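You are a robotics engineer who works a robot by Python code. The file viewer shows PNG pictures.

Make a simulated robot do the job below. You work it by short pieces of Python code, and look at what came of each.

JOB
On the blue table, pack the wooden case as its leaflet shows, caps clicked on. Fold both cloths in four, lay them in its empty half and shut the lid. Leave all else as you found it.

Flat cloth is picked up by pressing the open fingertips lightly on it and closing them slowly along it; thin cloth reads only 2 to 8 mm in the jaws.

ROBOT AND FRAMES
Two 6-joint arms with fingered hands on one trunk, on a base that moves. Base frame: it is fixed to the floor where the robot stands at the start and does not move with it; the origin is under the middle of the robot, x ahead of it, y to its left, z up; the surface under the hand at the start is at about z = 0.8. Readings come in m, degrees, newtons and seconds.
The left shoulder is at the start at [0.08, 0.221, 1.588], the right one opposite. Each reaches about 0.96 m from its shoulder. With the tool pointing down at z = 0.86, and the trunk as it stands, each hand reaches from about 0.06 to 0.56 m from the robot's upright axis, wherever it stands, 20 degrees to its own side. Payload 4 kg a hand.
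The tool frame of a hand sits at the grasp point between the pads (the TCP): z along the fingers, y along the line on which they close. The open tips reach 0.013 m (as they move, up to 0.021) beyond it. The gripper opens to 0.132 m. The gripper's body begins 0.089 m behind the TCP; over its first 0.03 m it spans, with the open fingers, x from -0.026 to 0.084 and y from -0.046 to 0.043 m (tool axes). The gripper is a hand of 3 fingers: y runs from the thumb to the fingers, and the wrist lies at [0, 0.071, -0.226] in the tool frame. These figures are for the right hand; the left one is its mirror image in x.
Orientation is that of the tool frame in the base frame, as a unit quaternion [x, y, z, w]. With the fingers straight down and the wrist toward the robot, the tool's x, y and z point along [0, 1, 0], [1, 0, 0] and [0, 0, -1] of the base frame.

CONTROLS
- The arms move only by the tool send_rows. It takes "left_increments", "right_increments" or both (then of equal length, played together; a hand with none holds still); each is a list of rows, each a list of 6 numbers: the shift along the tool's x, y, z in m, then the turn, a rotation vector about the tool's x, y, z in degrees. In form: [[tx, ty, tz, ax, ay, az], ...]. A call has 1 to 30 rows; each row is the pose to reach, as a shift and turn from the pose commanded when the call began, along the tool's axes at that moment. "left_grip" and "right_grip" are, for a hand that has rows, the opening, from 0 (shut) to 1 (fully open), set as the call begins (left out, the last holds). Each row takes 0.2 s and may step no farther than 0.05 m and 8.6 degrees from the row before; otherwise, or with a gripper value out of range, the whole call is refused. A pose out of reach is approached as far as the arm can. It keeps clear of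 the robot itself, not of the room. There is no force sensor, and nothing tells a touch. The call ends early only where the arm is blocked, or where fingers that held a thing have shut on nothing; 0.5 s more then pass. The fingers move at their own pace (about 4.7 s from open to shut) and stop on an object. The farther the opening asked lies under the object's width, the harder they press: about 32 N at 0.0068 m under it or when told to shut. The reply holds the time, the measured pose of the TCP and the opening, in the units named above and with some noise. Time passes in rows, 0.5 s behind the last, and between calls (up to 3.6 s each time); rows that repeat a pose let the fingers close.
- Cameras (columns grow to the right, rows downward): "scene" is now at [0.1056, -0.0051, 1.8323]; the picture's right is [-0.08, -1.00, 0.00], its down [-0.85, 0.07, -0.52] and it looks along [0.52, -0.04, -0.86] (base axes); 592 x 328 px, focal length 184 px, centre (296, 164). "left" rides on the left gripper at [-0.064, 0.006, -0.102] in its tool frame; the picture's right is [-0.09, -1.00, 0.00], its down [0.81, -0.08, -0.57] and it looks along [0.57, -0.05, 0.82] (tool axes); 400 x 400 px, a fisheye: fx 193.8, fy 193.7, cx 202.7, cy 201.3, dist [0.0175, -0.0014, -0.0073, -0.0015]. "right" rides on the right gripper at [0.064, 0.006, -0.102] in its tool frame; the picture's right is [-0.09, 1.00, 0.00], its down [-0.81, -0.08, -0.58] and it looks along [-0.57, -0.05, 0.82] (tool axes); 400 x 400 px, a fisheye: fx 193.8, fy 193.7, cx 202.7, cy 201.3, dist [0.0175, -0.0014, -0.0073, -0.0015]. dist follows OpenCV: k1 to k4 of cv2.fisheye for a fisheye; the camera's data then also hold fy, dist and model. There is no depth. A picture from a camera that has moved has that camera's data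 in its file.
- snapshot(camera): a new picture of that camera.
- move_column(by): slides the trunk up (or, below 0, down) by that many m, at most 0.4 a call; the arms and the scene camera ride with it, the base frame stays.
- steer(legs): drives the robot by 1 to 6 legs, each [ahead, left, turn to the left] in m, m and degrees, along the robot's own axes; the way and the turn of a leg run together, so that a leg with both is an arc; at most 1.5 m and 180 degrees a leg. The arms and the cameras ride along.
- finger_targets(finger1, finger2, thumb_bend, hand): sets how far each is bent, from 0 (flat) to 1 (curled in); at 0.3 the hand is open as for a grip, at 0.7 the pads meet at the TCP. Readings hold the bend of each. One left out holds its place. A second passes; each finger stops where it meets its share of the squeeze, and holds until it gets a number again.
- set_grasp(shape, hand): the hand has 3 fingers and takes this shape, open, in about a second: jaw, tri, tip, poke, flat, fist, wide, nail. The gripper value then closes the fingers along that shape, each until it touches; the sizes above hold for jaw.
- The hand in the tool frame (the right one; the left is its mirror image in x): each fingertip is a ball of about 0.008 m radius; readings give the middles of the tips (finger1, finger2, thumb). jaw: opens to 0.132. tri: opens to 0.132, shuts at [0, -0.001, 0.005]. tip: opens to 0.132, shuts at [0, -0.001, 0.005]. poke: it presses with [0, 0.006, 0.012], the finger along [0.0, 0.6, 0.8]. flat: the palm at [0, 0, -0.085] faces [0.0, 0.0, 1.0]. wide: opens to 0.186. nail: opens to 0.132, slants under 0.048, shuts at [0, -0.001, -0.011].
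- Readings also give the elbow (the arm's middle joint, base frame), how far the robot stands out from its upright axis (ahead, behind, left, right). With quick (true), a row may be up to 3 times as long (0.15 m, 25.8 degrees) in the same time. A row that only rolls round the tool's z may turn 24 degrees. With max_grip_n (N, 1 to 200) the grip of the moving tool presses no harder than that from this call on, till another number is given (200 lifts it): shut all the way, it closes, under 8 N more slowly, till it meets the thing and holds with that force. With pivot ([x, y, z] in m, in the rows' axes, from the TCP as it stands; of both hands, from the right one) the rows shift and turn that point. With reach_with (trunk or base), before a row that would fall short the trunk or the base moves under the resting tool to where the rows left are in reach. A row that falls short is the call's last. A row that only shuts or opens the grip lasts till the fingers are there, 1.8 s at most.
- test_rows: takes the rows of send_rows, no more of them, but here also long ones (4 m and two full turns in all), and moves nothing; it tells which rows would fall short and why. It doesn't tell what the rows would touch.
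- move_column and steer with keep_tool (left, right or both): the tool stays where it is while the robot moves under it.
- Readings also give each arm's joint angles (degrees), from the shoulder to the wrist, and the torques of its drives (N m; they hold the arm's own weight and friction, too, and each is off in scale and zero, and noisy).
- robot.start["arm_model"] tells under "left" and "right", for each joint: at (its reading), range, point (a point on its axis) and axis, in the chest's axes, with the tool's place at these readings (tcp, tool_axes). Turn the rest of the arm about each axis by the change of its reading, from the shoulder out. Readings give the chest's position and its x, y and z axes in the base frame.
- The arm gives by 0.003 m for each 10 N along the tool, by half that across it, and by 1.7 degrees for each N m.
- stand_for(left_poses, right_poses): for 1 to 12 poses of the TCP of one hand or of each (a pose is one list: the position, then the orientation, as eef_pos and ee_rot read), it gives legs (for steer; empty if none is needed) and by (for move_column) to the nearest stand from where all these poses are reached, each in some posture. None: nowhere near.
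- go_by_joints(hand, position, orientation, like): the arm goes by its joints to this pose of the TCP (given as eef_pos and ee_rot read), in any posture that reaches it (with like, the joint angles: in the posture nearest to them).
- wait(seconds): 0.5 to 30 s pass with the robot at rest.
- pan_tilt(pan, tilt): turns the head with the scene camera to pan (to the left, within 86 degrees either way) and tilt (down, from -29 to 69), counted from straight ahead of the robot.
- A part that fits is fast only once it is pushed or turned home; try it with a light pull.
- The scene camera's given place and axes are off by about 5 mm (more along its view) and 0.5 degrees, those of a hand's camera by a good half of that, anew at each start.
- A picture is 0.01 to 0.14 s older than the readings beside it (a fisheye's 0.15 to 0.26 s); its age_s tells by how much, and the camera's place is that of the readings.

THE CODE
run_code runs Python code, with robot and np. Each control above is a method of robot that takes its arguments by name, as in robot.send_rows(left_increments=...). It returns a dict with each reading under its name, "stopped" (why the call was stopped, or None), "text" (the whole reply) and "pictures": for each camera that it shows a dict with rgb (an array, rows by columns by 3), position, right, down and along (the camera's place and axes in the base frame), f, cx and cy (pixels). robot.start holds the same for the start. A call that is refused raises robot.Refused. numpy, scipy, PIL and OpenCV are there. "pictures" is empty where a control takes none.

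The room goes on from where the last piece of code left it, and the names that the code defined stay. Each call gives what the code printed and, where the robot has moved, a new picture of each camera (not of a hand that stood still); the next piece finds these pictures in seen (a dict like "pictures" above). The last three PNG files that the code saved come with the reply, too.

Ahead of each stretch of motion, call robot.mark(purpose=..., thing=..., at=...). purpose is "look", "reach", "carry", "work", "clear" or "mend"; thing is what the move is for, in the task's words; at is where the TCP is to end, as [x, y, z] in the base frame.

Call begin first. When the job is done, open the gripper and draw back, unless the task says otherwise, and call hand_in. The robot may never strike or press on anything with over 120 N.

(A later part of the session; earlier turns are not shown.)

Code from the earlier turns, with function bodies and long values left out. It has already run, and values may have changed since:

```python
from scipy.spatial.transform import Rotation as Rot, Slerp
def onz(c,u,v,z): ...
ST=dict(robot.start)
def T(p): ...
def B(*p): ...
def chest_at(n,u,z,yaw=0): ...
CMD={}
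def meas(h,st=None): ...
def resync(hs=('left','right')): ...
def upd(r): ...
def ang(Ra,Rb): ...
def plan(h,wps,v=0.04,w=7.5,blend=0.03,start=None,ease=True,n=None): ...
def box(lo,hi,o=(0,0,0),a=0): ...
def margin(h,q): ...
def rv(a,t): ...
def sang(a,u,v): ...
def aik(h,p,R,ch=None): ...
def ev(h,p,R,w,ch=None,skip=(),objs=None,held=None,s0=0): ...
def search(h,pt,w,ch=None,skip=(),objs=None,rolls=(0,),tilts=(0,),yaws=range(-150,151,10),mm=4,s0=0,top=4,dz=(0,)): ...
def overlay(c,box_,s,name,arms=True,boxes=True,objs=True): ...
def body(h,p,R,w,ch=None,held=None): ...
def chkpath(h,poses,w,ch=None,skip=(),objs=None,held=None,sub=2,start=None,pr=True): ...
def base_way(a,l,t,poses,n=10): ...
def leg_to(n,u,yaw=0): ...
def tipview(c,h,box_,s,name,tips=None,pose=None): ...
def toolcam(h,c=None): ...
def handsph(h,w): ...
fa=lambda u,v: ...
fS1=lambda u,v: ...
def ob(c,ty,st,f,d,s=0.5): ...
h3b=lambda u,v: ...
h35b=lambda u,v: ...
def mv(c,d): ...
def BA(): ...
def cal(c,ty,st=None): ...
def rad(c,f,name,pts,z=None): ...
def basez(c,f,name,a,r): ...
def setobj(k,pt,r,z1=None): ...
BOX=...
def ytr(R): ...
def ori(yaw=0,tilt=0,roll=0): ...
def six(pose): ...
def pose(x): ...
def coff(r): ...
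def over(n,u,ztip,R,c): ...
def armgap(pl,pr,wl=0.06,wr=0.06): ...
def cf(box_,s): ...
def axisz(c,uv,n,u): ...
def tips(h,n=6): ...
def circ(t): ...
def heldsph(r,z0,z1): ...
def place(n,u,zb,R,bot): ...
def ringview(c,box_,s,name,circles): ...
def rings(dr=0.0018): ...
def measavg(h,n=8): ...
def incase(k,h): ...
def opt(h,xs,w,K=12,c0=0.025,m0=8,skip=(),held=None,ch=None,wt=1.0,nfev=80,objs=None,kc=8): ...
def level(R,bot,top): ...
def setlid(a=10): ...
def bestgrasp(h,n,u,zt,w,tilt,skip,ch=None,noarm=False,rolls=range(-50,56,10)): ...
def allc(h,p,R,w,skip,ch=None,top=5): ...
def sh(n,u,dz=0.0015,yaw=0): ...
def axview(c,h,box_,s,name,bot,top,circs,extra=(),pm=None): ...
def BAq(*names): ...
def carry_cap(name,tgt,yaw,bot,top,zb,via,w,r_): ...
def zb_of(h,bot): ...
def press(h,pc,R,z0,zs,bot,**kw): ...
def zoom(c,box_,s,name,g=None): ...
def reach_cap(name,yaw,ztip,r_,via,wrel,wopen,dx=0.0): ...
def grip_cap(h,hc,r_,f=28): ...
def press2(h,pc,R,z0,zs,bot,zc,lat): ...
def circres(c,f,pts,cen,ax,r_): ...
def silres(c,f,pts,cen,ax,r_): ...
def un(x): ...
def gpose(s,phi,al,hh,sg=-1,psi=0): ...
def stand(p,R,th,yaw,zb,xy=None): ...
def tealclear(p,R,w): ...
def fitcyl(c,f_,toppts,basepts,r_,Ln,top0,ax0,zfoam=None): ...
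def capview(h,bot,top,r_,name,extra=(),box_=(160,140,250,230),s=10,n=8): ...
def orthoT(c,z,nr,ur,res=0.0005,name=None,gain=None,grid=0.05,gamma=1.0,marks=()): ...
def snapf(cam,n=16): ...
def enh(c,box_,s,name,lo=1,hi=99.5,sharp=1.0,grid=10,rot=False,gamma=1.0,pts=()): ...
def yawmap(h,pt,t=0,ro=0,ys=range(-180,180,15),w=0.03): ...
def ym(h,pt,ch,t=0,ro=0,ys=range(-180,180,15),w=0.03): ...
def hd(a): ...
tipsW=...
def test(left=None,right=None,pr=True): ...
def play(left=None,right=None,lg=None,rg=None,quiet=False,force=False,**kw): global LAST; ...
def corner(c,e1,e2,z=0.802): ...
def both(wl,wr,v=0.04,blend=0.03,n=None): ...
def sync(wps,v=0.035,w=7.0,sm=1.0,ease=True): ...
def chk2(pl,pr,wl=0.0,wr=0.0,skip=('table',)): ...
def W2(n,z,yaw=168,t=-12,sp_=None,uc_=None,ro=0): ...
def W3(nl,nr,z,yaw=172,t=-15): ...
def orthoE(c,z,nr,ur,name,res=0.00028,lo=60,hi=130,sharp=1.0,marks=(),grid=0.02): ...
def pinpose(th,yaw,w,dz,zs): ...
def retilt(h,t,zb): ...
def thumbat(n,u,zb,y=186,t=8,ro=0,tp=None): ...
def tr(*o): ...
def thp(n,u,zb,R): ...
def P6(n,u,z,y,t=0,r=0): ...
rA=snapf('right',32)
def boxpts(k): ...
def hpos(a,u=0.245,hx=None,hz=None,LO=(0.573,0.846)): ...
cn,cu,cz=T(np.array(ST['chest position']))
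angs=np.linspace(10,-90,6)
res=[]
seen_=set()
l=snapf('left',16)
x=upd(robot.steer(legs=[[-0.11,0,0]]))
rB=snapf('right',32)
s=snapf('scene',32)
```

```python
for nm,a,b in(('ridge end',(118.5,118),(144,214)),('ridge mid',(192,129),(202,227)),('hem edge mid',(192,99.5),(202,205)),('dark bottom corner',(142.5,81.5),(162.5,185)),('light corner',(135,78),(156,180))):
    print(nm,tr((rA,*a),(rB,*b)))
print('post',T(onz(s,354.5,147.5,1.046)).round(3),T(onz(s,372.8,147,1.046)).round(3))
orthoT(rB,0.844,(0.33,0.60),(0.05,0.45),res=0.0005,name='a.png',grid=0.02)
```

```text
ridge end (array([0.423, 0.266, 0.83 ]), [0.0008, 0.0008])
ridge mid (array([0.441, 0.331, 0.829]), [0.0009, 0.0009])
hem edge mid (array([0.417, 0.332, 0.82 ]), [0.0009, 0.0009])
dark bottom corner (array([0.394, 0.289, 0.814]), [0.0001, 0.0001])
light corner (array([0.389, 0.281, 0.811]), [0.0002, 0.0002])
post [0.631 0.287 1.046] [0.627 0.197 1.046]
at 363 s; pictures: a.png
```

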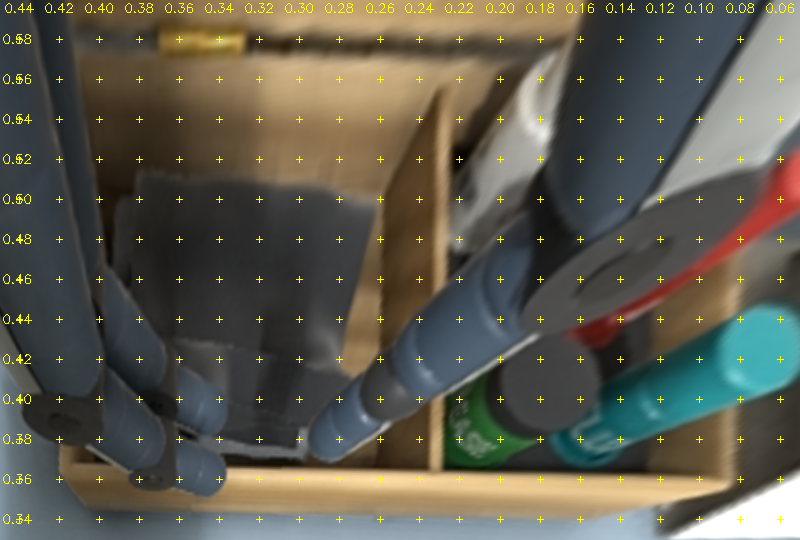

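```python
for ro in(0,-10):
    print('roll',ro)
    for a in (10,-10,-30,-50,-70,-80,-90):
        setlid(a); out=[]
        for t in(0,10,20,30,40,50,60,70):
            m,c,k,j=ev('right',B(hpos(a)),ori(180,-t,ro),0.012,skip=('handle',))
            out.append('%4d/%3d%s'%(m,1000*c,k[:4]))
        print('  a',a,' '.join(out))
setlid(10)
```

```text
roll 0
  a 10    9/  7lidt   12/  5lidt   16/  3lidt   24/  2lidt   38/  1lidt   44/  0lidt   49/ -1lidt   31/ -5lidt
  a -10   11/  7lidt   14/ 10lidt   19/  7lidt   28/  5lidt   29/  3lidt   33/  2lidt   38/  1lidt   38/  0lidt
  a -30   16/  3lidt   20/  5lidt   21/  7lidt   22/ 10lidt   25/  7lidt   29/  5lidt   35/  3lidt   41/  2lidt
  a -50   23/  1lidt   21/  2lidt   22/  3lidt   24/  5lidt   28/  7lidt   34/ 10lidt   37/  7lidt   39/  5lidt
  a -70   28/ -3lidt   28/  0lidt   30/  1lidt   33/  2lidt   36/  3lidt   33/  5lidt   29/  7lidt   23/ 10lidt
  a -80   34/ -8lidp   34/ -3lidp   36/  0lidt   37/  1lidt   35/  2lidt   28/  3lidt   24/  5lidt   17/  7lidt
  a -90   40/-12lidt   41/ -8lidt   39/ -3lidt   39/  0lidt   32/  1lidt   26/  2lidt   21/  3lidt   12/  5lidt
roll -10
  a 10    9/  5lidt   13/  3lidt   19/  1lidt   28/  0lidt   43/  0lidt   48/  0lidt   53/ -2lidt   41/ -7lidt
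  a -10   10/  7lidt   14/  8lidt   21/  5lidt   31/  3lidt   33/  1lidt   37/  0lidt   42/  0lidt   45/  0lidt
  a -30   15/  3lidt   20/  5lidt   25/  7lidt   26/  8lidt   29/  5lidt   33/  3lidt   39/  1lidt   47/  0lidt
  a -50   24/  1lidt   25/  2lidt   26/  3lidt   28/  5lidt   32/  7lidt   38/  8lidt   37/  5lidt   30/  3lidt
  a -70   32/ -3lidt   32/  0lidt   33/  1lidt   37/  2lidt   36/  3lidt   30/  5lidt   23/  7lidt   16/  8lidt
  a -80   37/ -8lidp   38/ -3lidp   40/  0lidt   38/  1lidt   32/  2lidt   27/  3lidt   19/  5lidt   10/  7lidt
  a -90   44/-12lidt   45/ -8lidt   44/ -3lidt   36/  0lidt   30/  1lidt   25/  2lidt   16/  3lidt    7/  5lidt
at 363 s; pictures: none, as the robot has not moved
```

```python
W=[P6(0.385,0.325,0.98,120,-8),P6(0.50,0.27,1.115,165,-14),P6(0.613,0.2445,1.122,180,-17)]
P=plan('right',W,v=0.04,blend=0.06)
m=chkpath('right',P,0.045); print(m,min(armgap(CMD['left'],x,0.04,0.045) for x in P))
if m[0]>3 and m[1]>0.015:
    robot.mark(purpose='reach',thing='lid handle',at=[float(x) for x in P[-1][0]])
    play(right=P,rg=0.32)
    rC=snapf('right',24); s=snapf('scene',24)
    enh(rC,(120,100,320,300),4.5,'b.png',gamma=0.9,hi=99,pts=[B(hpos(10,u)) for u in(0.2,0.2455,0.29)]+boxpts('lidt'))
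```

```text
right 15 rows: m21/31 m24/49 m28/71 m26/94 m22/116 m20/137 m18/144 m16/127 m7/113 m-2/97 m-7/83 m-1/60 m3/38 m8/34 m11/35
(-7.3, 0.0319) 0.301
at 363 s; pictures: none, as the robot has not moved
```

```python
for x in P[6:]: print(six(x).round(3),aik('right',*x)[0].round())
best=[]
for y1 in(105,120):
 for y2 in(130,145,160,175):
  for t2 in(-10,-25,-35):
   for n2 in(0.50,0.55):
    for t3 in(-17,-25):
     W=[P6(0.39,0.325,0.975,y1,-8),P6(n2,0.27,1.108,y2,t2),P6(0.6135-(0.006 if t3<-20 else 0),0.2445,1.12,180,t3)]
     Q=plan('right',W,v=0.04,blend=0.06); ms=[margin('right',aik('right',*x)[0]) for x in Q]
     best.append((round(min(ms),1),len(Q),y1,y2,t2,n2,t3))
best.sort(reverse=True); print(best[:15])
```

```text
[  0.427   0.305   1.029 136.359 -10.175  -0.562] [   6.  -19.    0.  129.  -29.  -69. -142.]
[  0.445   0.296   1.051 143.403 -11.139  -0.607] [  10.  -16.    0.  130.  -22.  -68. -154.]
[  0.463   0.288   1.072 150.471 -12.101  -0.531] [  13.  -13.    0.  131.  -13.  -68. -165.]
[  0.485   0.278   1.093 157.566 -13.047  -0.333] [  17.   -9.    0.  131.   -5.  -69. -175.]
[  0.51    0.27    1.108 164.693 -13.962  -0.016] [ 19.  -4.   0. 129.   4. -71. 176.]
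[  0.539   0.262   1.116 169.673 -14.938  -0.088] [ 21.   0.   0. 125.   9. -71. 171.]
[  0.572   0.254   1.119 174.577 -15.922  -0.094] [ 22.   5.   0. 120.  15. -71. 166.]
[  0.6     0.247   1.121 178.271 -16.658  -0.042] [ 23.   9.   0. 115.  19. -70. 162.]
[   0.613    0.244    1.122 -180.     -17.       0.   ] [ 23.  11.   0. 112.  20. -70. 160.]
[(-0.9, 16, 120, 175, -35, 0.55, -25), (-1.5, 17, 120, 175, -35, 0.55, -17), (-1.6, 15, 120, 160, -35, 0.55, -25), (-1.8, 15, 105, 160, -35, 0.55, -25), (-2.2, 15, 105, 160, -35, 0.5, -25), (-2.3, 16, 105, 175, -35, 0.55, -25), (-2.4, 16, 120, 145, -35, 0.5, -25), (-2.5, 16, 105, 145, -35, 0.55, -25), (-2.6, 15, 120, 160, -35, 0.5, -25), (-2.7, 16, 105, 175, -25, 0.55, -17), (-2.7, 16, 105, 145, -35, 0.5, -25), (-2.9, 16, 120, 175, -25, 0.5, -25), (-2.9, 16, 105, 130, -35, 0.5, -25), (-3.0, 17, 105, 175, -35, 0.55, -17), (-3.0, 17, 105, 130, -35, 0.55, -25)]
at 363 s; pictures: none, as the robot has not moved
```

```python
print(ST['right_joint angles'])
for a in np.linspace(10,-90,6):
    f=(10-a)/100; print(a,aik('right',B(hpos(a)),ori(180,-15-47*f,0))[0].round())
for ro in(0,-10,-20):
    print('yaw 0 roll',ro)
    for a in (10,-10,-30,-50,-70,-80,-90):
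        setlid(a); out=[]
        for t in(20,30,35,40,45,50,60,70,80):
            m,c,k,j=ev('right',B(hpos(a)),ori(0,t,ro),0.012,skip=('handle',))
            out.append('%4d/%3d%s'%(m,1000*c,k[:4]))
        print('  a',a,' '.join(out))
setlid(10)
print(aik('right',B(hpos(10)),ori(0,45,0))[0].round(),aik('right',B(hpos(-90)),ori(0,60,0))[0].round())
```

```text
[-8.7, -18.2, 0.0, 105.7, -47.4, -94.7, -82.3]
10.0 [ 21.  12.   0. 103.  20. -63. 158.]
-10.0 [ 28.  -4.   0. 118.  31. -57. 149.]
-30.0 [ 40. -19.   0. 124.  54. -50. 126.]
-50.0 [ 57. -29.   0. 117.  83. -57.  92.]
-70.0 [ 75. -28.   0.  99.  97. -77.  69.]
-90.0 [ 86. -18.   0.  69. 102. -94.  51.]
yaw 0 roll 0
  a 10  -15/  3lidt   -8/  2lidt   -4/  1lidt    0/  1lidt    4/  0lidt   10/  0lidt   22/ -1lidt   35/ -5lidt   42/ -9lidt
  a -10  -22/  7lidt  -14/  5lidt  -10/  4lidt   -5/  3lidt    0/  2lidt    5/  2lidt   18/  1lidt   28/  0lidt   31/ -1lidt
  a -30  -22/  7lidt  -13/ 10lidt   -8/  8lidt   -3/  7lidt    2/  6lidt    8/  5lidt   21/  3lidt   23/  2lidt   27/  1lidt
  a -50  -15/  3lidt   -5/  5lidt    0/  6lidt    5/  7lidt   11/  8lidt   17/ 10lidt   23/  7lidt   26/  5lidt   31/  3lidt
  a -70   -3/  1lidt    7/  2lidt   12/  2lidt   18/  3lidt   24/  4lidt   29/  5lidt   31/  7lidt   36/ 10lidt   36/  7lidt
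  a -80    3/  0lidt   14/  1lidt   19/  1lidt   25/  2lidt   30/  2lidt   35/  3lidt   37/  5lidt   37/  7lidt   31/ 10lidt
  a -90   10/ -3lidt   20/  0lidt   26/  0lidt   31/  1lidt   37/  1lidt   40/  2lidt   39/  3lidt   36/  5lidt   29/  7lidt
yaw 0 roll -10
  a 10  -14/  3lidt   -7/  2lidt   -3/  1lidt    1/  1lidt    6/  0lidt   11/  0lidt   24/ -1lidt   38/ -5lidt   40/ -9lidt
  a -10  -20/  7lidt  -12/  5lidt   -8/  4lidt   -3/  3lidt    2/  2lidt    8/  2lidt   22/  1lidt   26/  0lidt   29/ -1lidt
  a -30  -20/  5lidt  -11/  8lidt   -5/  8lidt    0/  7lidt    6/  6lidt   12/  5lidt   19/  3lidt   21/  2lidt   25/  1lidt
  a -50  -12/  1lidt   -2/  3lidt    3/  4lidt   10/  5lidt   16/  6lidt   19/  8lidt   20/  7lidt   24/  5lidt   29/  3lidt
  a -70    0/  0lidt   11/  0lidt   17/  1lidt   24/  1lidt   26/  2lidt   27/  3lidt   29/  5lidt   31/  8lidt   31/  7lidt
  a -80    6/  0lidt   18/  0lidt   24/  0lidt   31/  0lidt   32/  1lidt   33/  1lidt   33/  3lidt   32/  5lidt   33/  8lidt
  a -90   13/ -4lidt   25/  0lidt   31/  0lidt   37/  0lidt   37/  0lidt   36/  0lidt   34/  1lidt   34/  3lidt   34/  5lidt
yaw 0 roll -20
  a 10  -12/  3lidt   -6/  2lidt   -2/  1lidt    2/  1lidt    7/  0lidt   12/  0lidt   25/ -1lidt   38/ -6lidt   40/-10lidt
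  a -10  -18/  7lidt  -11/  5lidt   -6/  4lidt   -1/  3lidt    4/  3lidt   10/  2lidt   23/  1lidt   26/  0lidt   29/ -1lidt
  a -30  -17/  3lidt   -9/  6lidt   -3/  7lidt    2/  7lidt    8/  6lidt   15/  5lidt   19/  3lidt   21/  2lidt   24/  1lidt
  a -50  -10/  0lidt    0/  1lidt    6/  2lidt   12/  3lidt   19/  5lidt   19/  6lidt   20/  7lidt   23/  5lidt   28/  3lidt
  a -70    1/ -1lidt   13/  0lidt   20/  0lidt   26/  0lidt   26/  1lidt   26/  1lidt   29/  3lidt   28/  6lidt   28/  7lidt
  a -80    8/ -1lidt   20/ -1lidt   27/ -1lidt   32/  0lidt   32/  0lidt   32/  0lidt   30/  1lidt   29/  3lidt   30/  6lidt
  a -90   14/ -5lidt   27/ -1lidt   33/ -1lidt   37/ -1lidt   35/ -1lidt   34/  0lidt   32/  0lidt   31/  1lidt   33/  3lidt
[  21.   14.    0.  101.    2. -110.  -20.] [ 62. -27.   0. 101.  19. -66. -69.]
at 363 s; pictures: none, as the robot has not moved
```

```python
from scipy.interpolate import PchipInterpolator as PI
uax=B(0,1,0); 
def Rsp(yaw,pitch,side=0): return rv(uax,-np.radians(pitch))@rv(B(1,0,0),np.radians(side))@ori(yaw,0,0)
print(ytr(Rsp(-180,17)),ytr(Rsp(0,30)),ytr(Rsp(90,0,-8)),six(CMD['right']))
def reachpath(pm,zm,nm,N=24):
    s_=[0,0.17,0.42,0.78,1]
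    pos=PI(s_,np.array([six(CMD['right'])[:3],[0.365,0.338,0.945],[nm,0.31,zm],[0.535,0.262,1.115],[0.613,0.2445,1.122]]))
    pit=PI(s_,[0,pm*0.4,pm,pm*0.7,17]); sd=PI([0,0.3,1],[-8,0,0])
    wt=np.ones(N); wt[0]=.4; wt[1]=.8; wt[-1]=.3; wt[-2]=.6; wt[-3]=.85; ss=np.cumsum(wt)/wt.sum()
    yw=PI([0,0.1,0.9,1],[90,72,-164,-180])
    return [(B(pos(x)),Rsp(float(yw(x)),float(pit(x)),float(sd(x)))) for x in ss]
for pm in(25,35,45):
    for zm,nm in((0.99,0.40),(1.02,0.42)):
        Q=reachpath(pm,zm,nm); print(pm,zm,nm,chkpath('right',Q,0.045,pr=False),round(max(ang(a[1],b[1]) for a,b in zip(Q,Q[1:])),1))
```

```text
[-180.  -17.    0.] [-0. 30.  0.] [90. -8.  0.] [ 0.3566  0.344   0.887  89.9824 -7.9385  0.0436]
25 0.99 0.4 (-13.4, 0.0298) 15.6
25 1.02 0.42 (-17.5, 0.0294) 15.6
35 0.99 0.4 (-4.6, 0.0299) 15.6
35 1.02 0.42 (-8.2, 0.0294) 15.6
45 0.99 0.4 (3.4, 0.0299) 15.6
45 1.02 0.42 (1.1, 0.0295) 15.6
at 363 s; pictures: none, as the robot has not moved
```

```python
def reachpath(pm,zm,nm,N=25):
    s_=[0,0.17,0.42,0.78,1]
    pos=PI(s_,np.array([six(CMD['right'])[:3],[0.368,0.338,0.94],[nm,0.31,zm],[0.535,0.262,1.112],[0.613,0.2445,1.122]]))
    pit=PI([0,0.17,0.38,0.75,1],[0,pm*0.55,pm,pm*0.65,17]); sd=PI([0,0.3,1],[-8,0,0])
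    wt=np.ones(N); wt[0]=.4; wt[1]=.8; wt[-1]=.3; wt[-2]=.6; wt[-3]=.85; ss=np.cumsum(wt)/wt.sum()
    yw=PI([0,0.1,0.9,1],[90,74,-164,-180])
    return [(B(pos(x)),Rsp(float(yw(x)),float(pit(x)),float(sd(x)))) for x in ss]
Q=reachpath(48,0.99,0.41); print(chkpath('right',Q,0.045),round(max(ang(a[1],b[1]) for a,b in zip(Q,Q[1:])),1),min(armgap(CMD['left'],x,0.04,0.045) for x in Q))
for x in Q[::2]: print(six(x)[:3].round(3),aik('right',*x)[0].round())
print(test(right=Q))
```

```text
right 25 rows: m20/29cfron m20/39 m21/51 m22/66 m23/75 m23/81 m21/86 m21/90 m21/95 m19/104 m12/117 m7/135 m4/134 m3/124 m5/114 m10/107 m16/93 m23/81 m25/66 m26/53 m27/43 m28/37 m20/35 m14/36 m12/36
(3.8, 0.0295) 15.4 0.238
[0.357 0.344 0.893] [ -8. -19.   0. 107. -47. -95. -79.]
[0.362 0.342 0.919] [ -6. -24.   0. 116. -43. -93. -64.]
[0.369 0.337 0.943] [  1. -28.   0. 122. -34. -91. -49.]
[0.381 0.329 0.961] [ 12. -30.   0. 125. -18. -87. -37.]
[0.397 0.318 0.976] [ 25. -28.   0. 126.   1. -89. -28.]
[0.416 0.307 0.997] [  33.  -22.    0.  124.   19. -102.  -10.]
[0.442 0.295 1.029] [  38.  -15.    0.  123.   39. -111.   19.]
[0.474 0.282 1.067] [  39.   -9.    0.  122.   55. -107.   53.]
[0.508 0.27  1.098] [ 37.  -5.   0. 122.  59. -95.  83.]
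[0.54  0.261 1.113] [ 34.  -1.   0. 121.  53. -81. 109.]
[0.57  0.253 1.119] [ 29.   3.   0. 119.  40. -72. 133.]
[0.599 0.247 1.122] [ 25.   8.   0. 115.  26. -69. 152.]
[0.613 0.244 1.122] [ 23.  11.   0. 112.  20. -70. 160.]
TEST: ["right hand would fall short: row 8, 9, 10, 11, 12, 13, 14, 15, 16, 17, 18, 19, 20, 21, 22, 23, 24, 25 (row 8: the arm would meet the robot's body; short by 0.01 m and 12.0 degrees; another posture of the arm reaches the last pose; with reach_with the robot looks for a place from which the rows are in reach)"]
False
at 363 s; pictures: scene
```

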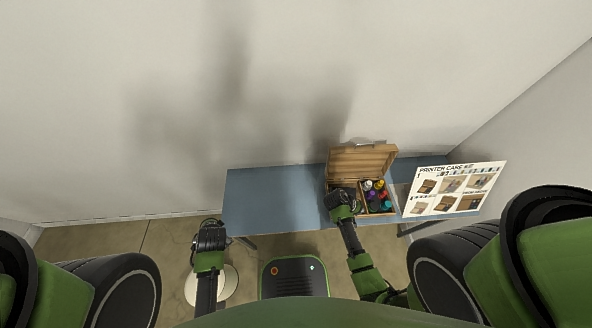

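```python
def reachpath(pm,mid,p1,N=25):
    s_=[0,0.17,0.42,0.78,1]
    pos=PI(s_,np.array([six(CMD['right'])[:3],p1,mid,[0.552,0.255,1.112],[0.613,0.2445,1.122]]))
    pit=PI([0,0.17,0.42,0.75,1],[0,pm*0.42,pm,pm*0.65,17]); sd=PI([0,0.3,1],[-8,0,0])
    wt=np.ones(N); wt[0]=.4; wt[1]=.8; wt[-1]=.3; wt[-2]=.6; wt[-3]=.85; ss=np.cumsum(wt)/wt.sum()
    yw=PI([0,0.1,0.9,1],[90,74,-164,-180])
    return [(B(pos(x)),Rsp(float(yw(x)),float(pit(x)),float(sd(x)))) for x in ss]
for pm,mid,p1 in((48,[0.49,0.28,1.0],[0.415,0.325,0.94]),(46,[0.50,0.25,0.99],[0.42,0.31,0.945])):
    Q=reachpath(pm,mid,p1); print(chkpath('right',Q,0.045),round(max(ang(a[1],b[1]) for a,b in zip(Q,Q[1:])),1),round(max(np.linalg.norm(a[0]-b[0]) for a,b in zip(Q,Q[1:])),3))
    print([tuple(aik('right',*x)[0].round()[[0,1,3]].astype(int).tolist()) for x in Q[::2]])
    ok=test(right=Q); print(ok)
    if ok: break
```

```text
right 25 rows: m20/29cfron m19/37 m19/51 m17/69 m16/82 m15/93 m16/104 m16/108 m16/107 m14/92 m10/80 m7/71 m5/67 m5/66 m7/66 m12/69 m17/69 m24/61 m28/53 m28/45 m28/39 m28/36 m20/35 m14/36 m12/37
(5.6, 0.0294) 15.3 0.021
[(-8, -18, 106), (-3, -17, 111), (4, -16, 115), (13, -15, 117), (23, -14, 117), (30, -9, 115), (34, -5, 114), (36, -1, 115), (36, 0, 117), (33, 1, 118), (29, 4, 118), (25, 8, 115), (23, 11, 112)]
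TEST: ['right hand would fall short: row 16 (row 16: joint 5 at its end (1 is at the shoulder); short by 0.017 m and 333.0 degrees; another posture of the arm reaches the last pose; with reach_with the robot looks for a place from which the rows are in reach)']
False
right 25 rows: m20/29cfron m19/39 m19/55 m17/75 m16/88 m15/97 m15/89 m15/83 m15/83 m12/85 m8/73 m5/63 m4/58 m4/57 m6/59 m11/63 m16/66 m23/60 m28/53 m28/45 m28/39 m27/36 m19/35 m14/36 m12/36
(4.2, 0.0299) 15.3 0.024
[(-7, -18, 106), (-1, -17, 111), (7, -14, 114), (17, -12, 115), (27, -9, 113), (33, -5, 110), (36, -1, 110), (37, 1, 112), (36, 1, 116), (33, 2, 118), (28, 4, 118), (24, 8, 115), (23, 11, 112)]
TEST: ['right hand would fall short: row 16 (row 16: joint 5 at its end (1 is at the shoulder); short by 0.018 m and 335.0 degrees; another posture of the arm reaches the last pose; with reach_with the robot looks for a place from which the rows are in reach)']
False
at 363 s; pictures: scene
```

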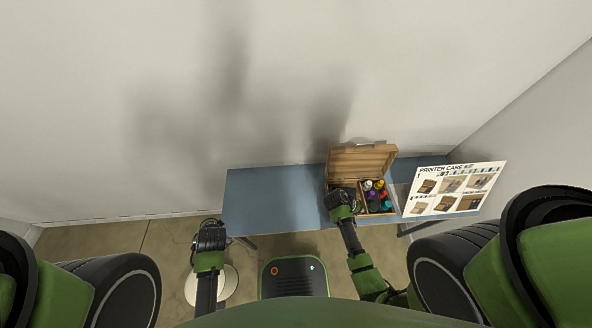

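```python
def rows(h,poses):
    p0,R0_=CMD[h]; out=[]; prev=np.zeros(3)
    for p,R in poses:
        v=np.degrees(Rot.from_matrix(R0_.T@R).as_rotvec()); a=np.linalg.norm(v)
        if a>1e-6:
            v2=v*(a-360)/a
            if np.linalg.norm(v2-prev)<np.linalg.norm(v-prev): v=v2
        prev=v; out.append([*map(float,R0_.T@(p-p0)),*map(float,v)])
    return out
Q=reachpath(48,[0.49,0.28,1.0],[0.415,0.325,0.94],N=27)
print(np.array(rows('right',Q))[:,3:].round(0)[10:]); print(test(right=Q))
rr=np.array(rows('right',Q))[:,3:]; print(np.linalg.norm(np.diff(rr,axis=0),axis=1).round(1))
```

```text
[[-49. -27. 100.]
 [-54. -22. 112.]
 [-57. -16. 125.]
 [-60.  -8. 138.]
 [-61.  -0. 152.]
 [-61.   8. 165.]
 [-60.  16. 178.]
 [-58.  23. 190.]
 [-55.  31. 203.]
 [-52.  38. 214.]
 [-48.  44. 224.]
 [-44.  50. 234.]
 [-39.  54. 243.]
 [-33.  57. 251.]
 [-27.  58. 256.]
 [-23.  58. 260.]
 [-21.  58. 262.]]
True
[ 6.6  8.7  9.7 10.5 11.6 12.6 13.3 13.7 13.9 14.1 14.5 15.  15.3 15.5 15.5 15.3 15.  14.4 13.6 12.9 12.  11.1 10.1  8.1  5.6  2.9]
at 363 s; pictures: scene
```

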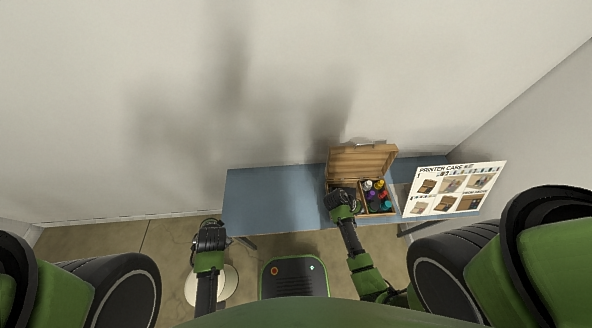

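```python
print(chkpath('right',Q,0.045,pr=False))
robot.mark(purpose='reach',thing='lid handle',at=[float(x) for x in Q[-1][0]])
play(right=Q,rg=0.32,quick=True)
rC=snapf('right',24); s=snapf('scene',24)
enh(rC,(120,100,320,300),4.5,'b.png',gamma=0.9,hi=99,pts=[B(hpos(10,u)) for u in(0.2,0.2455,0.29)]+boxpts('lidt'))
enh(s,(318,140,410,230),10,'a.png',gamma=0.8)
```

```text
(5.6, 0.0291)
right T [0.6132 0.2444 1.1214] err [ 0.0002 -0.0001 -0.0006] ang 0.3 w 0.0419 q [23.0, 10.3, 0.0, 113.1, 20.6, -69.6, 159.3]
at 370 s; pictures: scene, right, b.png, a.png
```

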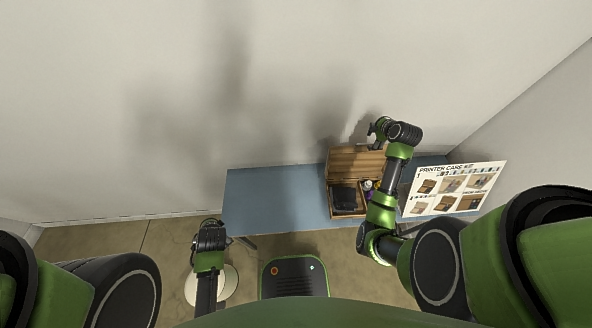

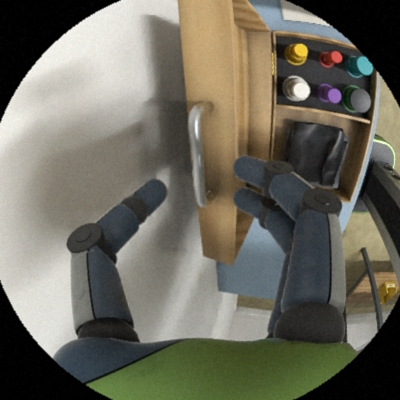

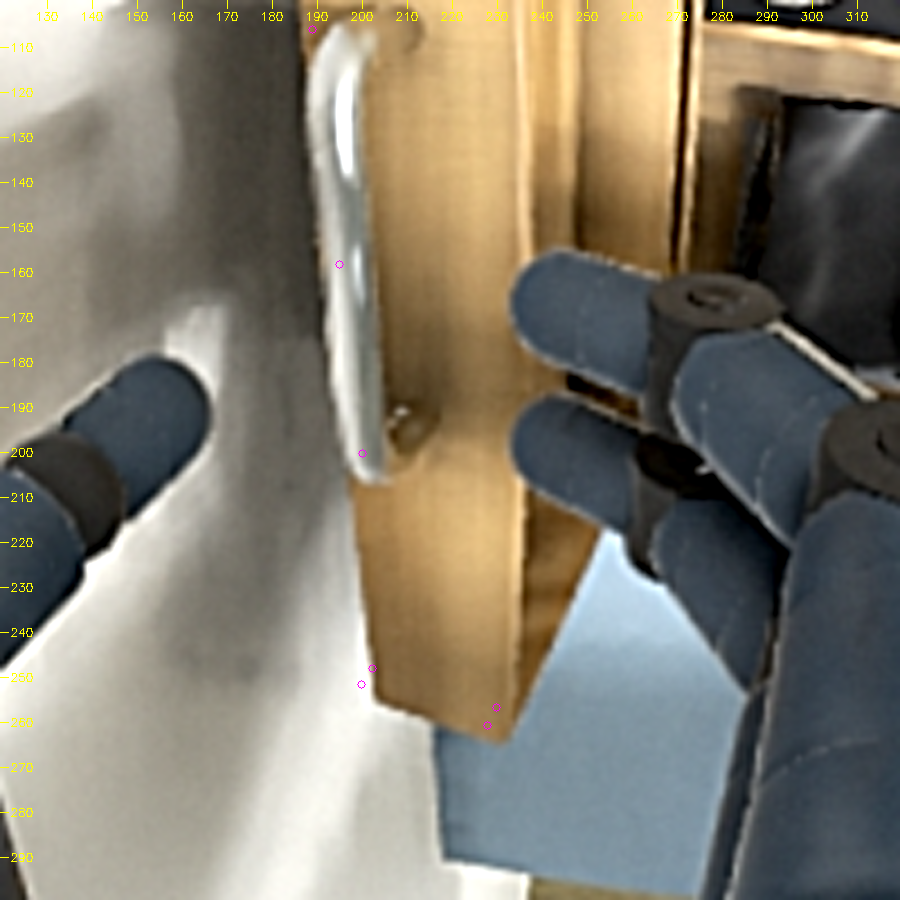

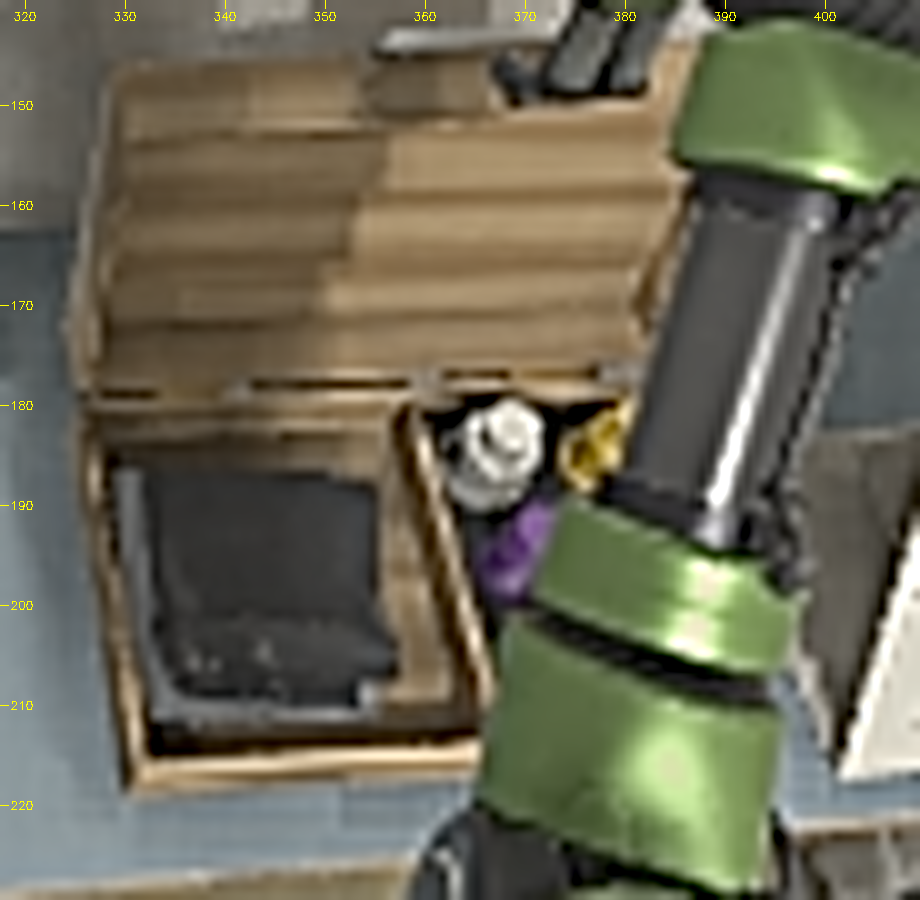

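```python
print('outer corner',tr((rC,202.5,255),(s,328.5,146)),'rim corner',tr((rC,233,264.5),(s,330,154)))
print('post',tr((rC,211,194),(s,354.5,147.5)),'bar L',tr((rC,201,201),(s,356,143.8)),'bar R',tr((rC,195.5,114),(s,373,142.8)))
print('hinge',tr((rA,199.3,249),(rB,207.3,295.6)),tr((rA,237,251),(rB,234.3,296.6)))
enh(rC,(175,90,240,215),7,'b.png',gamma=1.0,hi=99.9)
enh(rC,(255,15,395,225),4.3,'c.png',gamma=0.8,hi=99.5)
for z in(1.06,1.065,1.07,1.075): print(z,[T(onz(rC,*px,z)).round(4) for px in((189.8,140),(202.2,140),(192.8,180),(204.4,180))])
```

```text
outer corner (array([0.65 , 0.411, 1.045]), [0.0007, 0.0007]) rim corner (array([0.601, 0.414, 1.05 ]), [0.0007, 0.0007])
post (array([0.625, 0.291, 1.056]), [0.0005, 0.0005]) bar L (array([0.631, 0.288, 1.075]), [0.0006, 0.0006]) bar R (array([0.627, 0.206, 1.077]), [0.0017, 0.0017])
hinge (array([0.56 , 0.33 , 0.854]), [0.0002, 0.0002]) (array([0.565, 0.371, 0.851]), [0.0001, 0.0001])
1.06 [array([0.6397, 0.2319, 1.06  ]), array([0.628 , 0.2319, 1.06  ]), array([0.6418, 0.2735, 1.06  ]), array([0.6296, 0.2725, 1.06  ])]
1.065 [array([0.6376, 0.2303, 1.065 ]), array([0.6263, 0.2303, 1.065 ]), array([0.6397, 0.2705, 1.065 ]), array([0.6279, 0.2696, 1.065 ])]
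1.07 [array([0.6355, 0.2287, 1.07  ]), array([0.6247, 0.2287, 1.07  ]), array([0.6375, 0.2675, 1.07  ]), array([0.6262, 0.2667, 1.07  ])]
1.075 [array([0.6335, 0.227 , 1.075 ]), array([0.623, 0.227, 1.075]), array([0.6354, 0.2646, 1.075 ]), array([0.6244, 0.2637, 1.075 ])]
at 370 s; pictures: b.png, c.png
```

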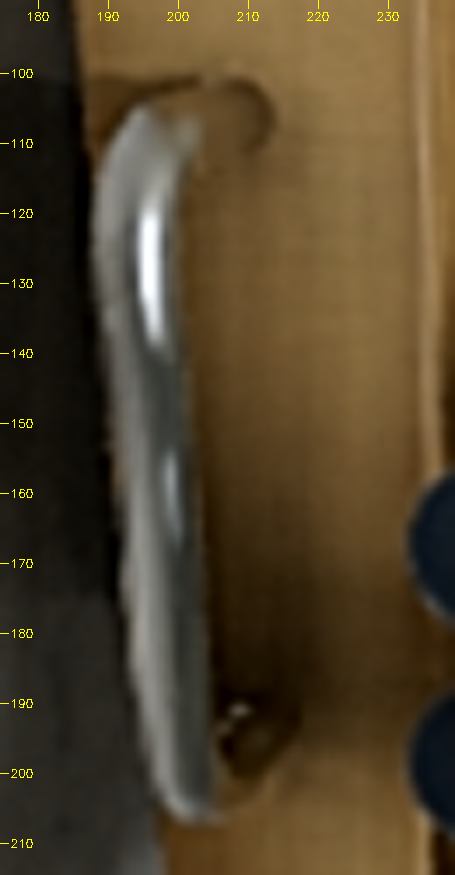

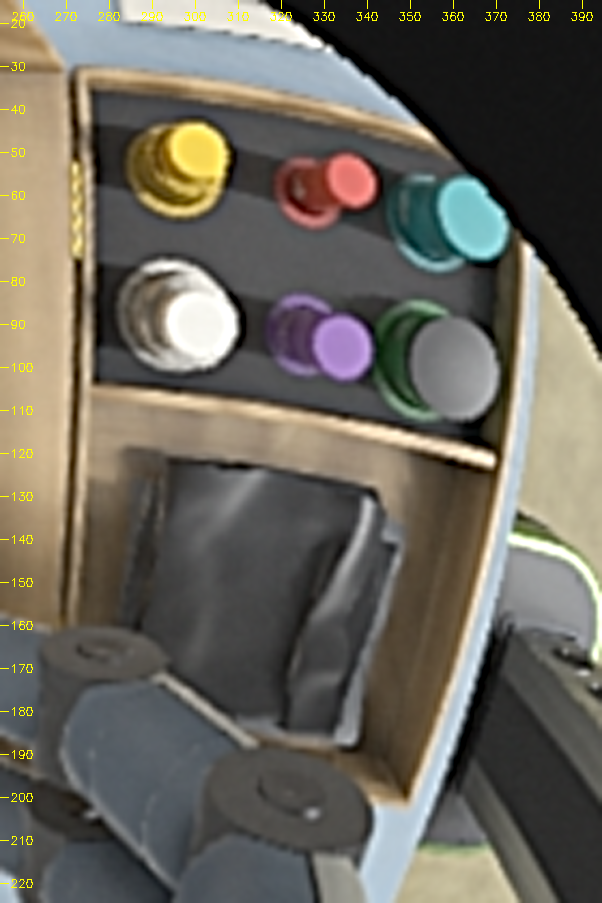

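```python
orthoT(rC,0.846,(0.53,0.60),(0.06,0.36),res=0.00028,name='a.png',grid=0.01)
orthoT(rC,1.075,(0.60,0.66),(0.18,0.31),res=0.00015,name='b.png',grid=0.01)
orthoT(rC,1.05,(0.58,0.67),(0.07,0.42),res=0.00035,name='c.png',grid=0.02)
for z in(0.840,0.846,0.852): print(z,T(onz(rA,218,250,z)).round(4),T(onz(rB,220.5,296,z)).round(4),T(onz(rC,272.3,63,z)).round(4))
print(T(rC['position']))
```

```text
0.84 [0.5769 0.3486 0.84  ] [0.5863 0.3486 0.84  ] [0.5602 0.1496 0.84  ]
0.846 [0.5698 0.3493 0.846 ] [0.5742 0.3493 0.846 ] [0.5605 0.1501 0.846 ]
0.852 [0.5626 0.35   0.852 ] [0.5621 0.35   0.852 ] [0.5607 0.1506 0.852 ]
[0.5753 0.181  1.2158]
at 370 s; pictures: a.png, b.png, c.png
```

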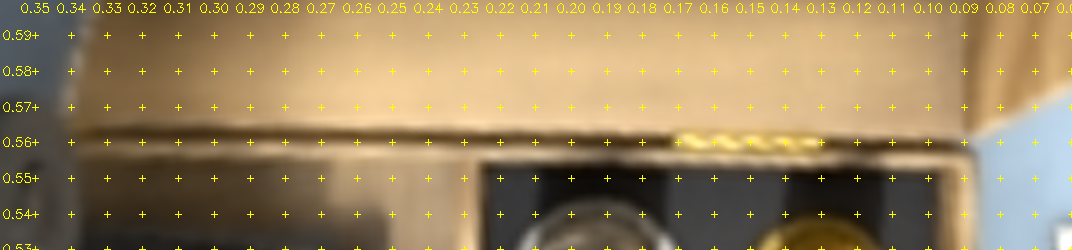

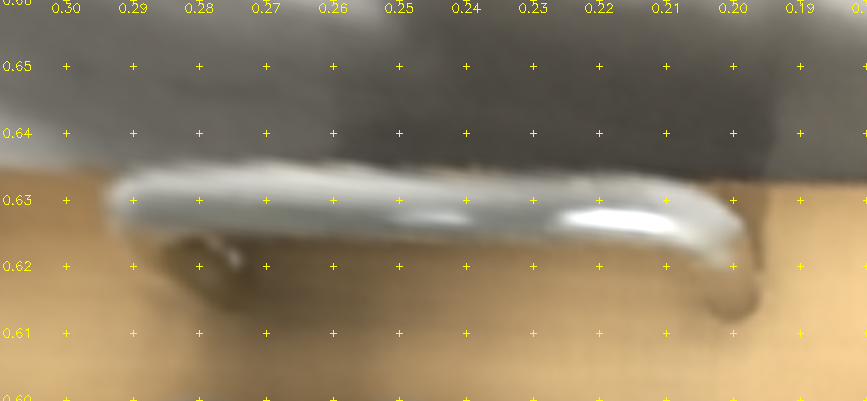

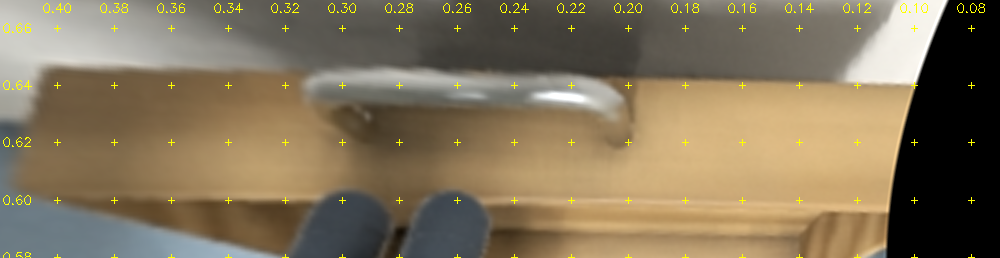

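```python
def setlid(a=10):
    LO=(0.562,0,0.851)
    BOX.update({'handle':box((0.020,0.198,0.203),(0.032,0.298,0.236),LO,a),'lidp':box((0.041,0.085,0),(0.049,0.412,0.204),LO,a),'lidr':box((0,0.085,0),(0.049,0.093,0.204),LO,a),'lidl':box((0,0.404,0),(0.049,0.412,0.204),LO,a),'lidt':box((0,0.085,0.196),(0.049,0.412,0.204),LO,a),'lidb':box((0,0.085,0),(0.049,0.412,0.008),LO,a)})
A0=10.5; HX,HZ=0.0261,0.2306
def lidpose(a,dz=0.0015,t=None):
    q=hpos(a,0.248,LO=(0.562,0.851)); q[1]-=0.016*(q[0]-0.63)
    f=(A0-a)/(A0+90); R=ori(179.1,(-13-51*f) if t is None else t,0)
    return (B(q)+dz*R[:,2]+np.array([0,0,0.0008]),R)
setlid(A0); g=lidpose(A0); print(six(g))
P=plan('right',[(g[0]-0.028*g[1][:,2],g[1]),g],v=0.013,w=3,blend=0.01)
print(chkpath('right',P,0.024,skip=('handle',)))
for a in np.linspace(A0,-90,11):
    setlid(a); print(round(a),six(lidpose(a)).round(3),ev('right',*lidpose(a),0.011,skip=('handle',)),aik('right',*lidpose(a))[0].round())
setlid(A0)
print(test(right=P+[lidpose(a) for a in np.linspace(A0,-91,22)]))
```

```text
[  0.63     0.248    1.0723 179.1    -13.       0.    ]
right 6 rows: m11/46 m11/37 m10/27lidt m10/16lidt m11/9lidt m11/5lidt
(10.7, 0.0054)
10 [  0.63    0.248   1.072 179.1   -13.      0.   ] (11.7, 0.008, 'lidt', 0) [ 21.  12.   0. 103.  17. -65. 160.]
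0 [  0.59    0.249   1.081 179.1   -18.1     0.   ] (14.7, 0.0089, 'lidt', 0) [ 23.   4.   0. 113.  21. -63. 157.]
-10 [  0.55    0.249   1.082 179.1   -23.2     0.   ] (19.9, 0.0099, 'lidt', 7) [ 27.  -4.   0. 120.  28. -59. 152.]
-20 [  0.51    0.25    1.076 179.1   -28.3     0.   ] (22.5, 0.0108, 'lidt', 7) [ 32. -12.   0. 124.  37. -53. 143.]
-30 [  0.471   0.251   1.064 179.1   -33.4     0.   ] (21.0, 0.0118, 'lidt', 7) [ 38. -20.   0. 126.  51. -49. 129.]
-40 [  0.436   0.251   1.045 179.1   -38.5     0.   ] (22.7, 0.0124, 'lidt', 14) [ 47. -27.   0. 124.  68. -49. 110.]
-50 [  0.404   0.252   1.019 179.1   -43.6     0.   ] (27.7, 0.0112, 'lidt', 14) [ 56. -31.   0. 119.  83. -56.  93.]
-60 [  0.377   0.252   0.989 179.1   -48.7     0.   ] (34.0, 0.01, 'lidt', 14) [ 67. -32.   0. 112.  93. -66.  79.]
-70 [  0.356   0.252   0.955 179.1   -53.8     0.   ] (30.0, 0.0089, 'lidt', 14) [ 77. -30.   0. 101.  98. -78.  69.]
-80 [  0.341   0.253   0.917 179.1   -58.9     0.   ] (22.2, 0.0078, 'lidt', 14) [ 85. -26.   0.  88. 101. -89.  61.]
-90 [  0.333   0.253   0.877 179.1   -64.      0.   ] (17.4, 0.0068, 'lidt', 14) [ 89. -20.   0.  71. 102. -98.  52.]
TEST: ["right hand would fall short: row 17, 18, 19, 20, 21, 22, 23, 24, 25, 26, 27, 28 (row 17: the arm would meet the robot's body; short by 0.018 m and 2.0 degrees; another posture of the arm reaches the last pose; with reach_with the robot looks for a place from which the rows are in reach)"]
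False
at 370 s; pictures: scene
```

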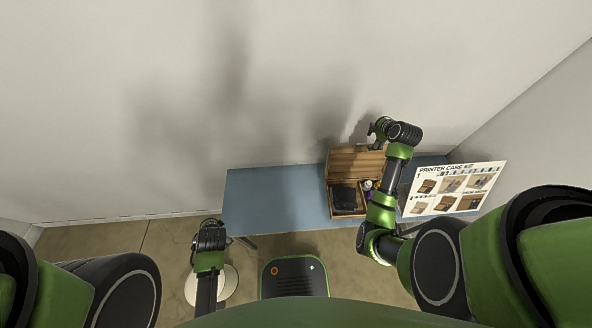

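```python
def lidpose(a,sch,dz=0.0015):
    q=hpos(a,0.248,LO=(0.562,0.851)); q[1]-=0.016*(q[0]-0.63)
    t=float(PI(sch[0][::-1],sch[1][::-1])(a)); ro=float(PI(sch[0][::-1],sch[2][::-1])(a)); R=ori(179.1,t,ro)
    return (B(q)+dz*R[:,2]+np.array([0,0,0.0008]),R)
AS=np.linspace(A0,-91,23)
for ts,rs in(([-13,-17,-22,-38,-58],[0,0,0,0,0]),([-13,-14,-18,-30,-52],[0,0,0,0,0]),([-13,-17,-22,-38,-58],[0,-5,-10,-10,-10]),([-13,-17,-22,-38,-58],[0,5,10,10,10])):
    sch=([A0,-20,-45,-68,-91],ts,rs); S_=[lidpose(a,sch) for a in AS]; out=[]
    for a,x in zip(AS,S_):
        setlid(a); out.append(ev('right',*x,0.011,skip=('handle',))[:2])
    print(ts,rs,'min margin',min(o[0] for o in out),'clr',min(o[1] for o in out)); print([tuple(aik('right',*x)[0].round()[[0,1,3]].astype(int).tolist()) for x in S_[8::2]])
    t=robot.test_rows(right_increments=rows('right',P+S_))['text']; print([l[:170] for l in t.split('\n') if 'short' in l])
setlid(A0)
```

```text
[-13, -17, -22, -38, -58] [0, 0, 0, 0, 0] min margin 11.7 clr 0.0058
[(31, -11, 126), (36, -17, 128), (41, -23, 128), (49, -28, 125), (60, -32, 118), (71, -32, 108), (81, -29, 95), (88, -22, 77)]
["right hand would fall short: row 20, 21, 22, 23, 24, 25, 26, 27, 28, 29 (row 20: the arm would meet the robot's body; short by 0.018 m and 2.0 degrees; another posture of"]
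[-13, -14, -18, -30, -52] [0, 0, 0, 0, 0] min margin 11.7 clr 0.005
[(30, -9, 126), (34, -15, 128), (39, -21, 128), (46, -27, 126), (55, -31, 121), (65, -32, 113), (76, -30, 101), (85, -25, 84)]
["right hand would fall short: row 20, 21, 22, 23, 24, 25, 26, 27, 28, 29 (row 20: the arm would meet the robot's body; short by 0.005 m and 0.0 degrees; another posture of"]
[-13, -17, -22, -38, -58] [0, -5, -10, -10, -10] min margin 11.7 clr 0.0058
[(35, -9, 124), (42, -14, 125), (48, -18, 124), (56, -23, 121), (65, -26, 115), (74, -26, 105), (82, -23, 91), (87, -17, 73)]
[]
[-13, -17, -22, -38, -58] [0, 5, 10, 10, 10] min margin 11.7 clr 0.0059
[(27, -13, 128), (29, -20, 130), (33, -27, 130), (41, -33, 127), (52, -37, 120), (64, -37, 110), (76, -33, 97), (85, -27, 79)]
["right hand would fall short: row 19, 20, 21, 22, 23, 24, 25, 26, 27, 28, 29 (row 19: the arm would meet the robot's body; short by 0.02 m and 1.0 degrees; another posture"]
at 370 s; pictures: scene
```

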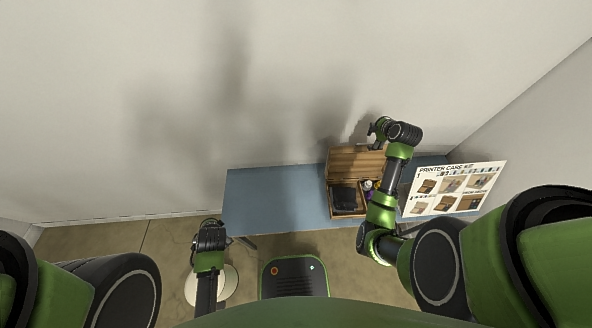

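```python
sch=([A0,-20,-45,-68,-91],[-13,-17,-23,-39,-58],[-9,-10,-11,-11,-10]); S_=[lidpose(a,sch) for a in AS]; out=[]
LID=('handle','lidt','lidp','lidr','lidl','lidb')
for a,x in zip(AS,S_):
    setlid(a); out.append(ev('right',*x,0.011,skip=('handle',))[:2]+ev('right',*x,0.011,skip=LID)[1:3])
setlid(A0); print(out)
g=S_[0]; P=plan('right',[(g[0]-0.028*g[1][:,2],g[1]),g],v=0.013,w=3.5,blend=0.01)
m=chkpath('right',P,0.024,skip=('handle',)); print(m)
if test(right=P+S_[1:]) and m[1]>0.002:
    robot.mark(purpose='reach',thing='lid handle',at=[float(x) for x in g[0]])
    play(right=P,rg=0.185)
    r=snapf('right'); enh(r,(130,60,290,260),4.5,'b.png',gamma=0.9,hi=99)
    for z in(1.068,1.073,1.078): print(z,[T(onz(r,*px,z)).round(4) for px in((200,150),)])
```

```text
[(13.0, 0.0064, 0.0335, 'wall'), (13.2, 0.0071, 0.052, 'wall'), (13.7, 0.0078, 0.0709, 'wall'), (14.5, 0.0086, 0.0901, 'wall'), (15.6, 0.0094, 0.1095, 'wall'), (17.1, 0.0102, 0.1289, 'wall'), (18.9, 0.0111, 0.1349, 'leaf'), (21.2, 0.0119, 0.1333, 'leaf'), (24.0, 0.011, 0.1333, 'leaf'), (23.4, 0.0102, 0.1348, 'leaf'), (22.9, 0.0095, 0.1381, 'leaf'), (22.8, 0.0088, 0.1432, 'leaf'), (23.3, 0.0082, 0.1465, 'purple'), (24.5, 0.0077, 0.1404, 'purple'), (26.5, 0.0074, 0.1348, 'purple'), (29.5, 0.0072, 0.1224, 'green'), (33.4, 0.007, 0.11, 'green'), (36.2, 0.0068, 0.0957, 'cfront'), (31.9, 0.0065, 0.0797, 'cfront'), (28.0, 0.0063, 0.064, 'cfront'), (24.6, 0.0062, 0.0489, 'cfront'), (20.9, 0.006, 0.0353, 'cfront'), (16.8, 0.0058, 0.0252, 'cfront')]
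right 7 rows: m12/47 m11/40 m11/32 m11/24lidt m12/15lidt m12/7lidt m12/3lidt
(11.7, 0.0038)
right T [0.6295 0.2481 1.0722] err [-0.0005 -0.0002 -0.0001] ang 0.1 w 0.0248 q [24.9, 13.5, 0.0, 101.1, 27.8, -68.2, 159.0]
1.068 [array([0.6259, 0.2215, 1.068 ])]
1.073 [array([0.6245, 0.2187, 1.073 ])]
1.078 [array([0.623 , 0.2158, 1.078 ])]
at 372 s; pictures: scene, right, b.png
```

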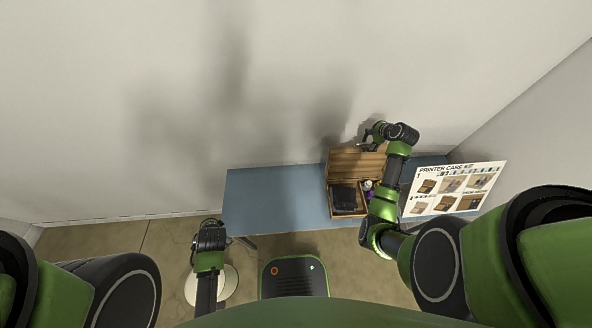

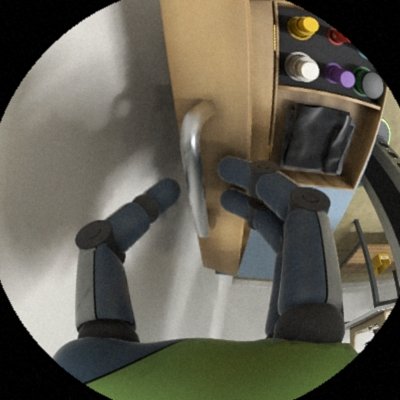

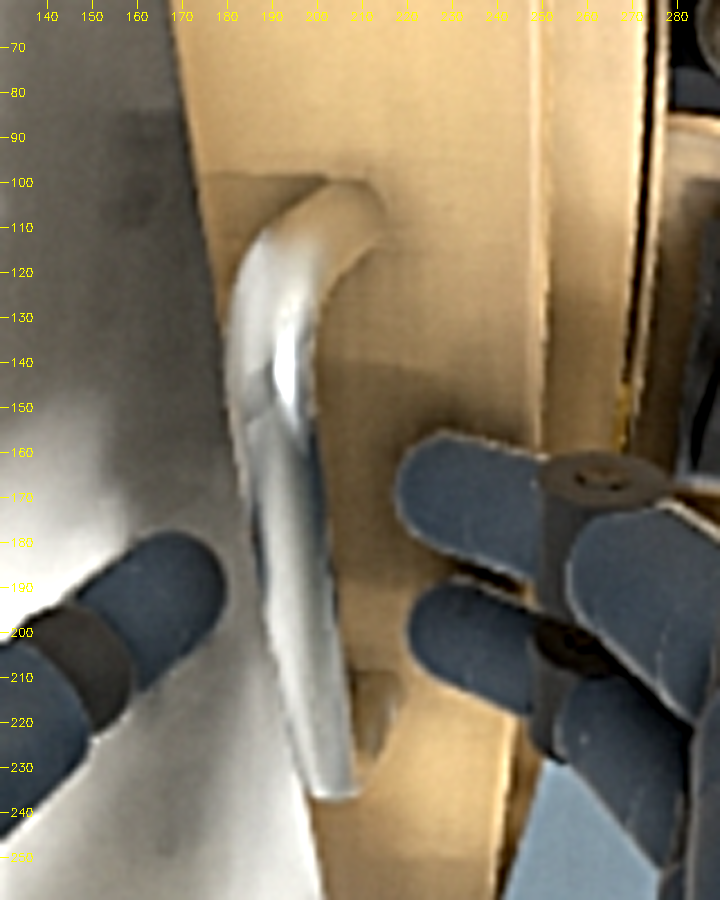

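```python
rD=snapf('right',16)
print('bar end',tr((rC,201.5,206.7),(rD,203,237)),'bar end centre',tr((rC,201,202),(rD,202,231)),'post base R',tr((rC,206.5,106.5),(rD,206,107)),'corner',tr((rC,202.5,255),(rD,203.5,267)))
sD=snapf('scene',32); enh(sD,(345,130,390,160),20,'a.png',gamma=0.9,pts=tipsW('right')+[B(0.6297,u,1.073) for u in(0.205,0.29)])
p,R=meas('right'); print(R.T@(B(0.6297,0.248,1.073)-p))
```

```text
bar end (array([0.631, 0.295, 1.074]), [0.0002, 0.0002]) bar end centre (array([0.632, 0.292, 1.071]), [0.0002, 0.0002]) post base R (array([0.626, 0.204, 1.045]), [0.0004, 0.0004]) corner (array([0.648, 0.406, 1.048]), [0.0001, 0.0001])
[-0.     -0.0004 -0.0007]
at 372 s; pictures: a.png
```

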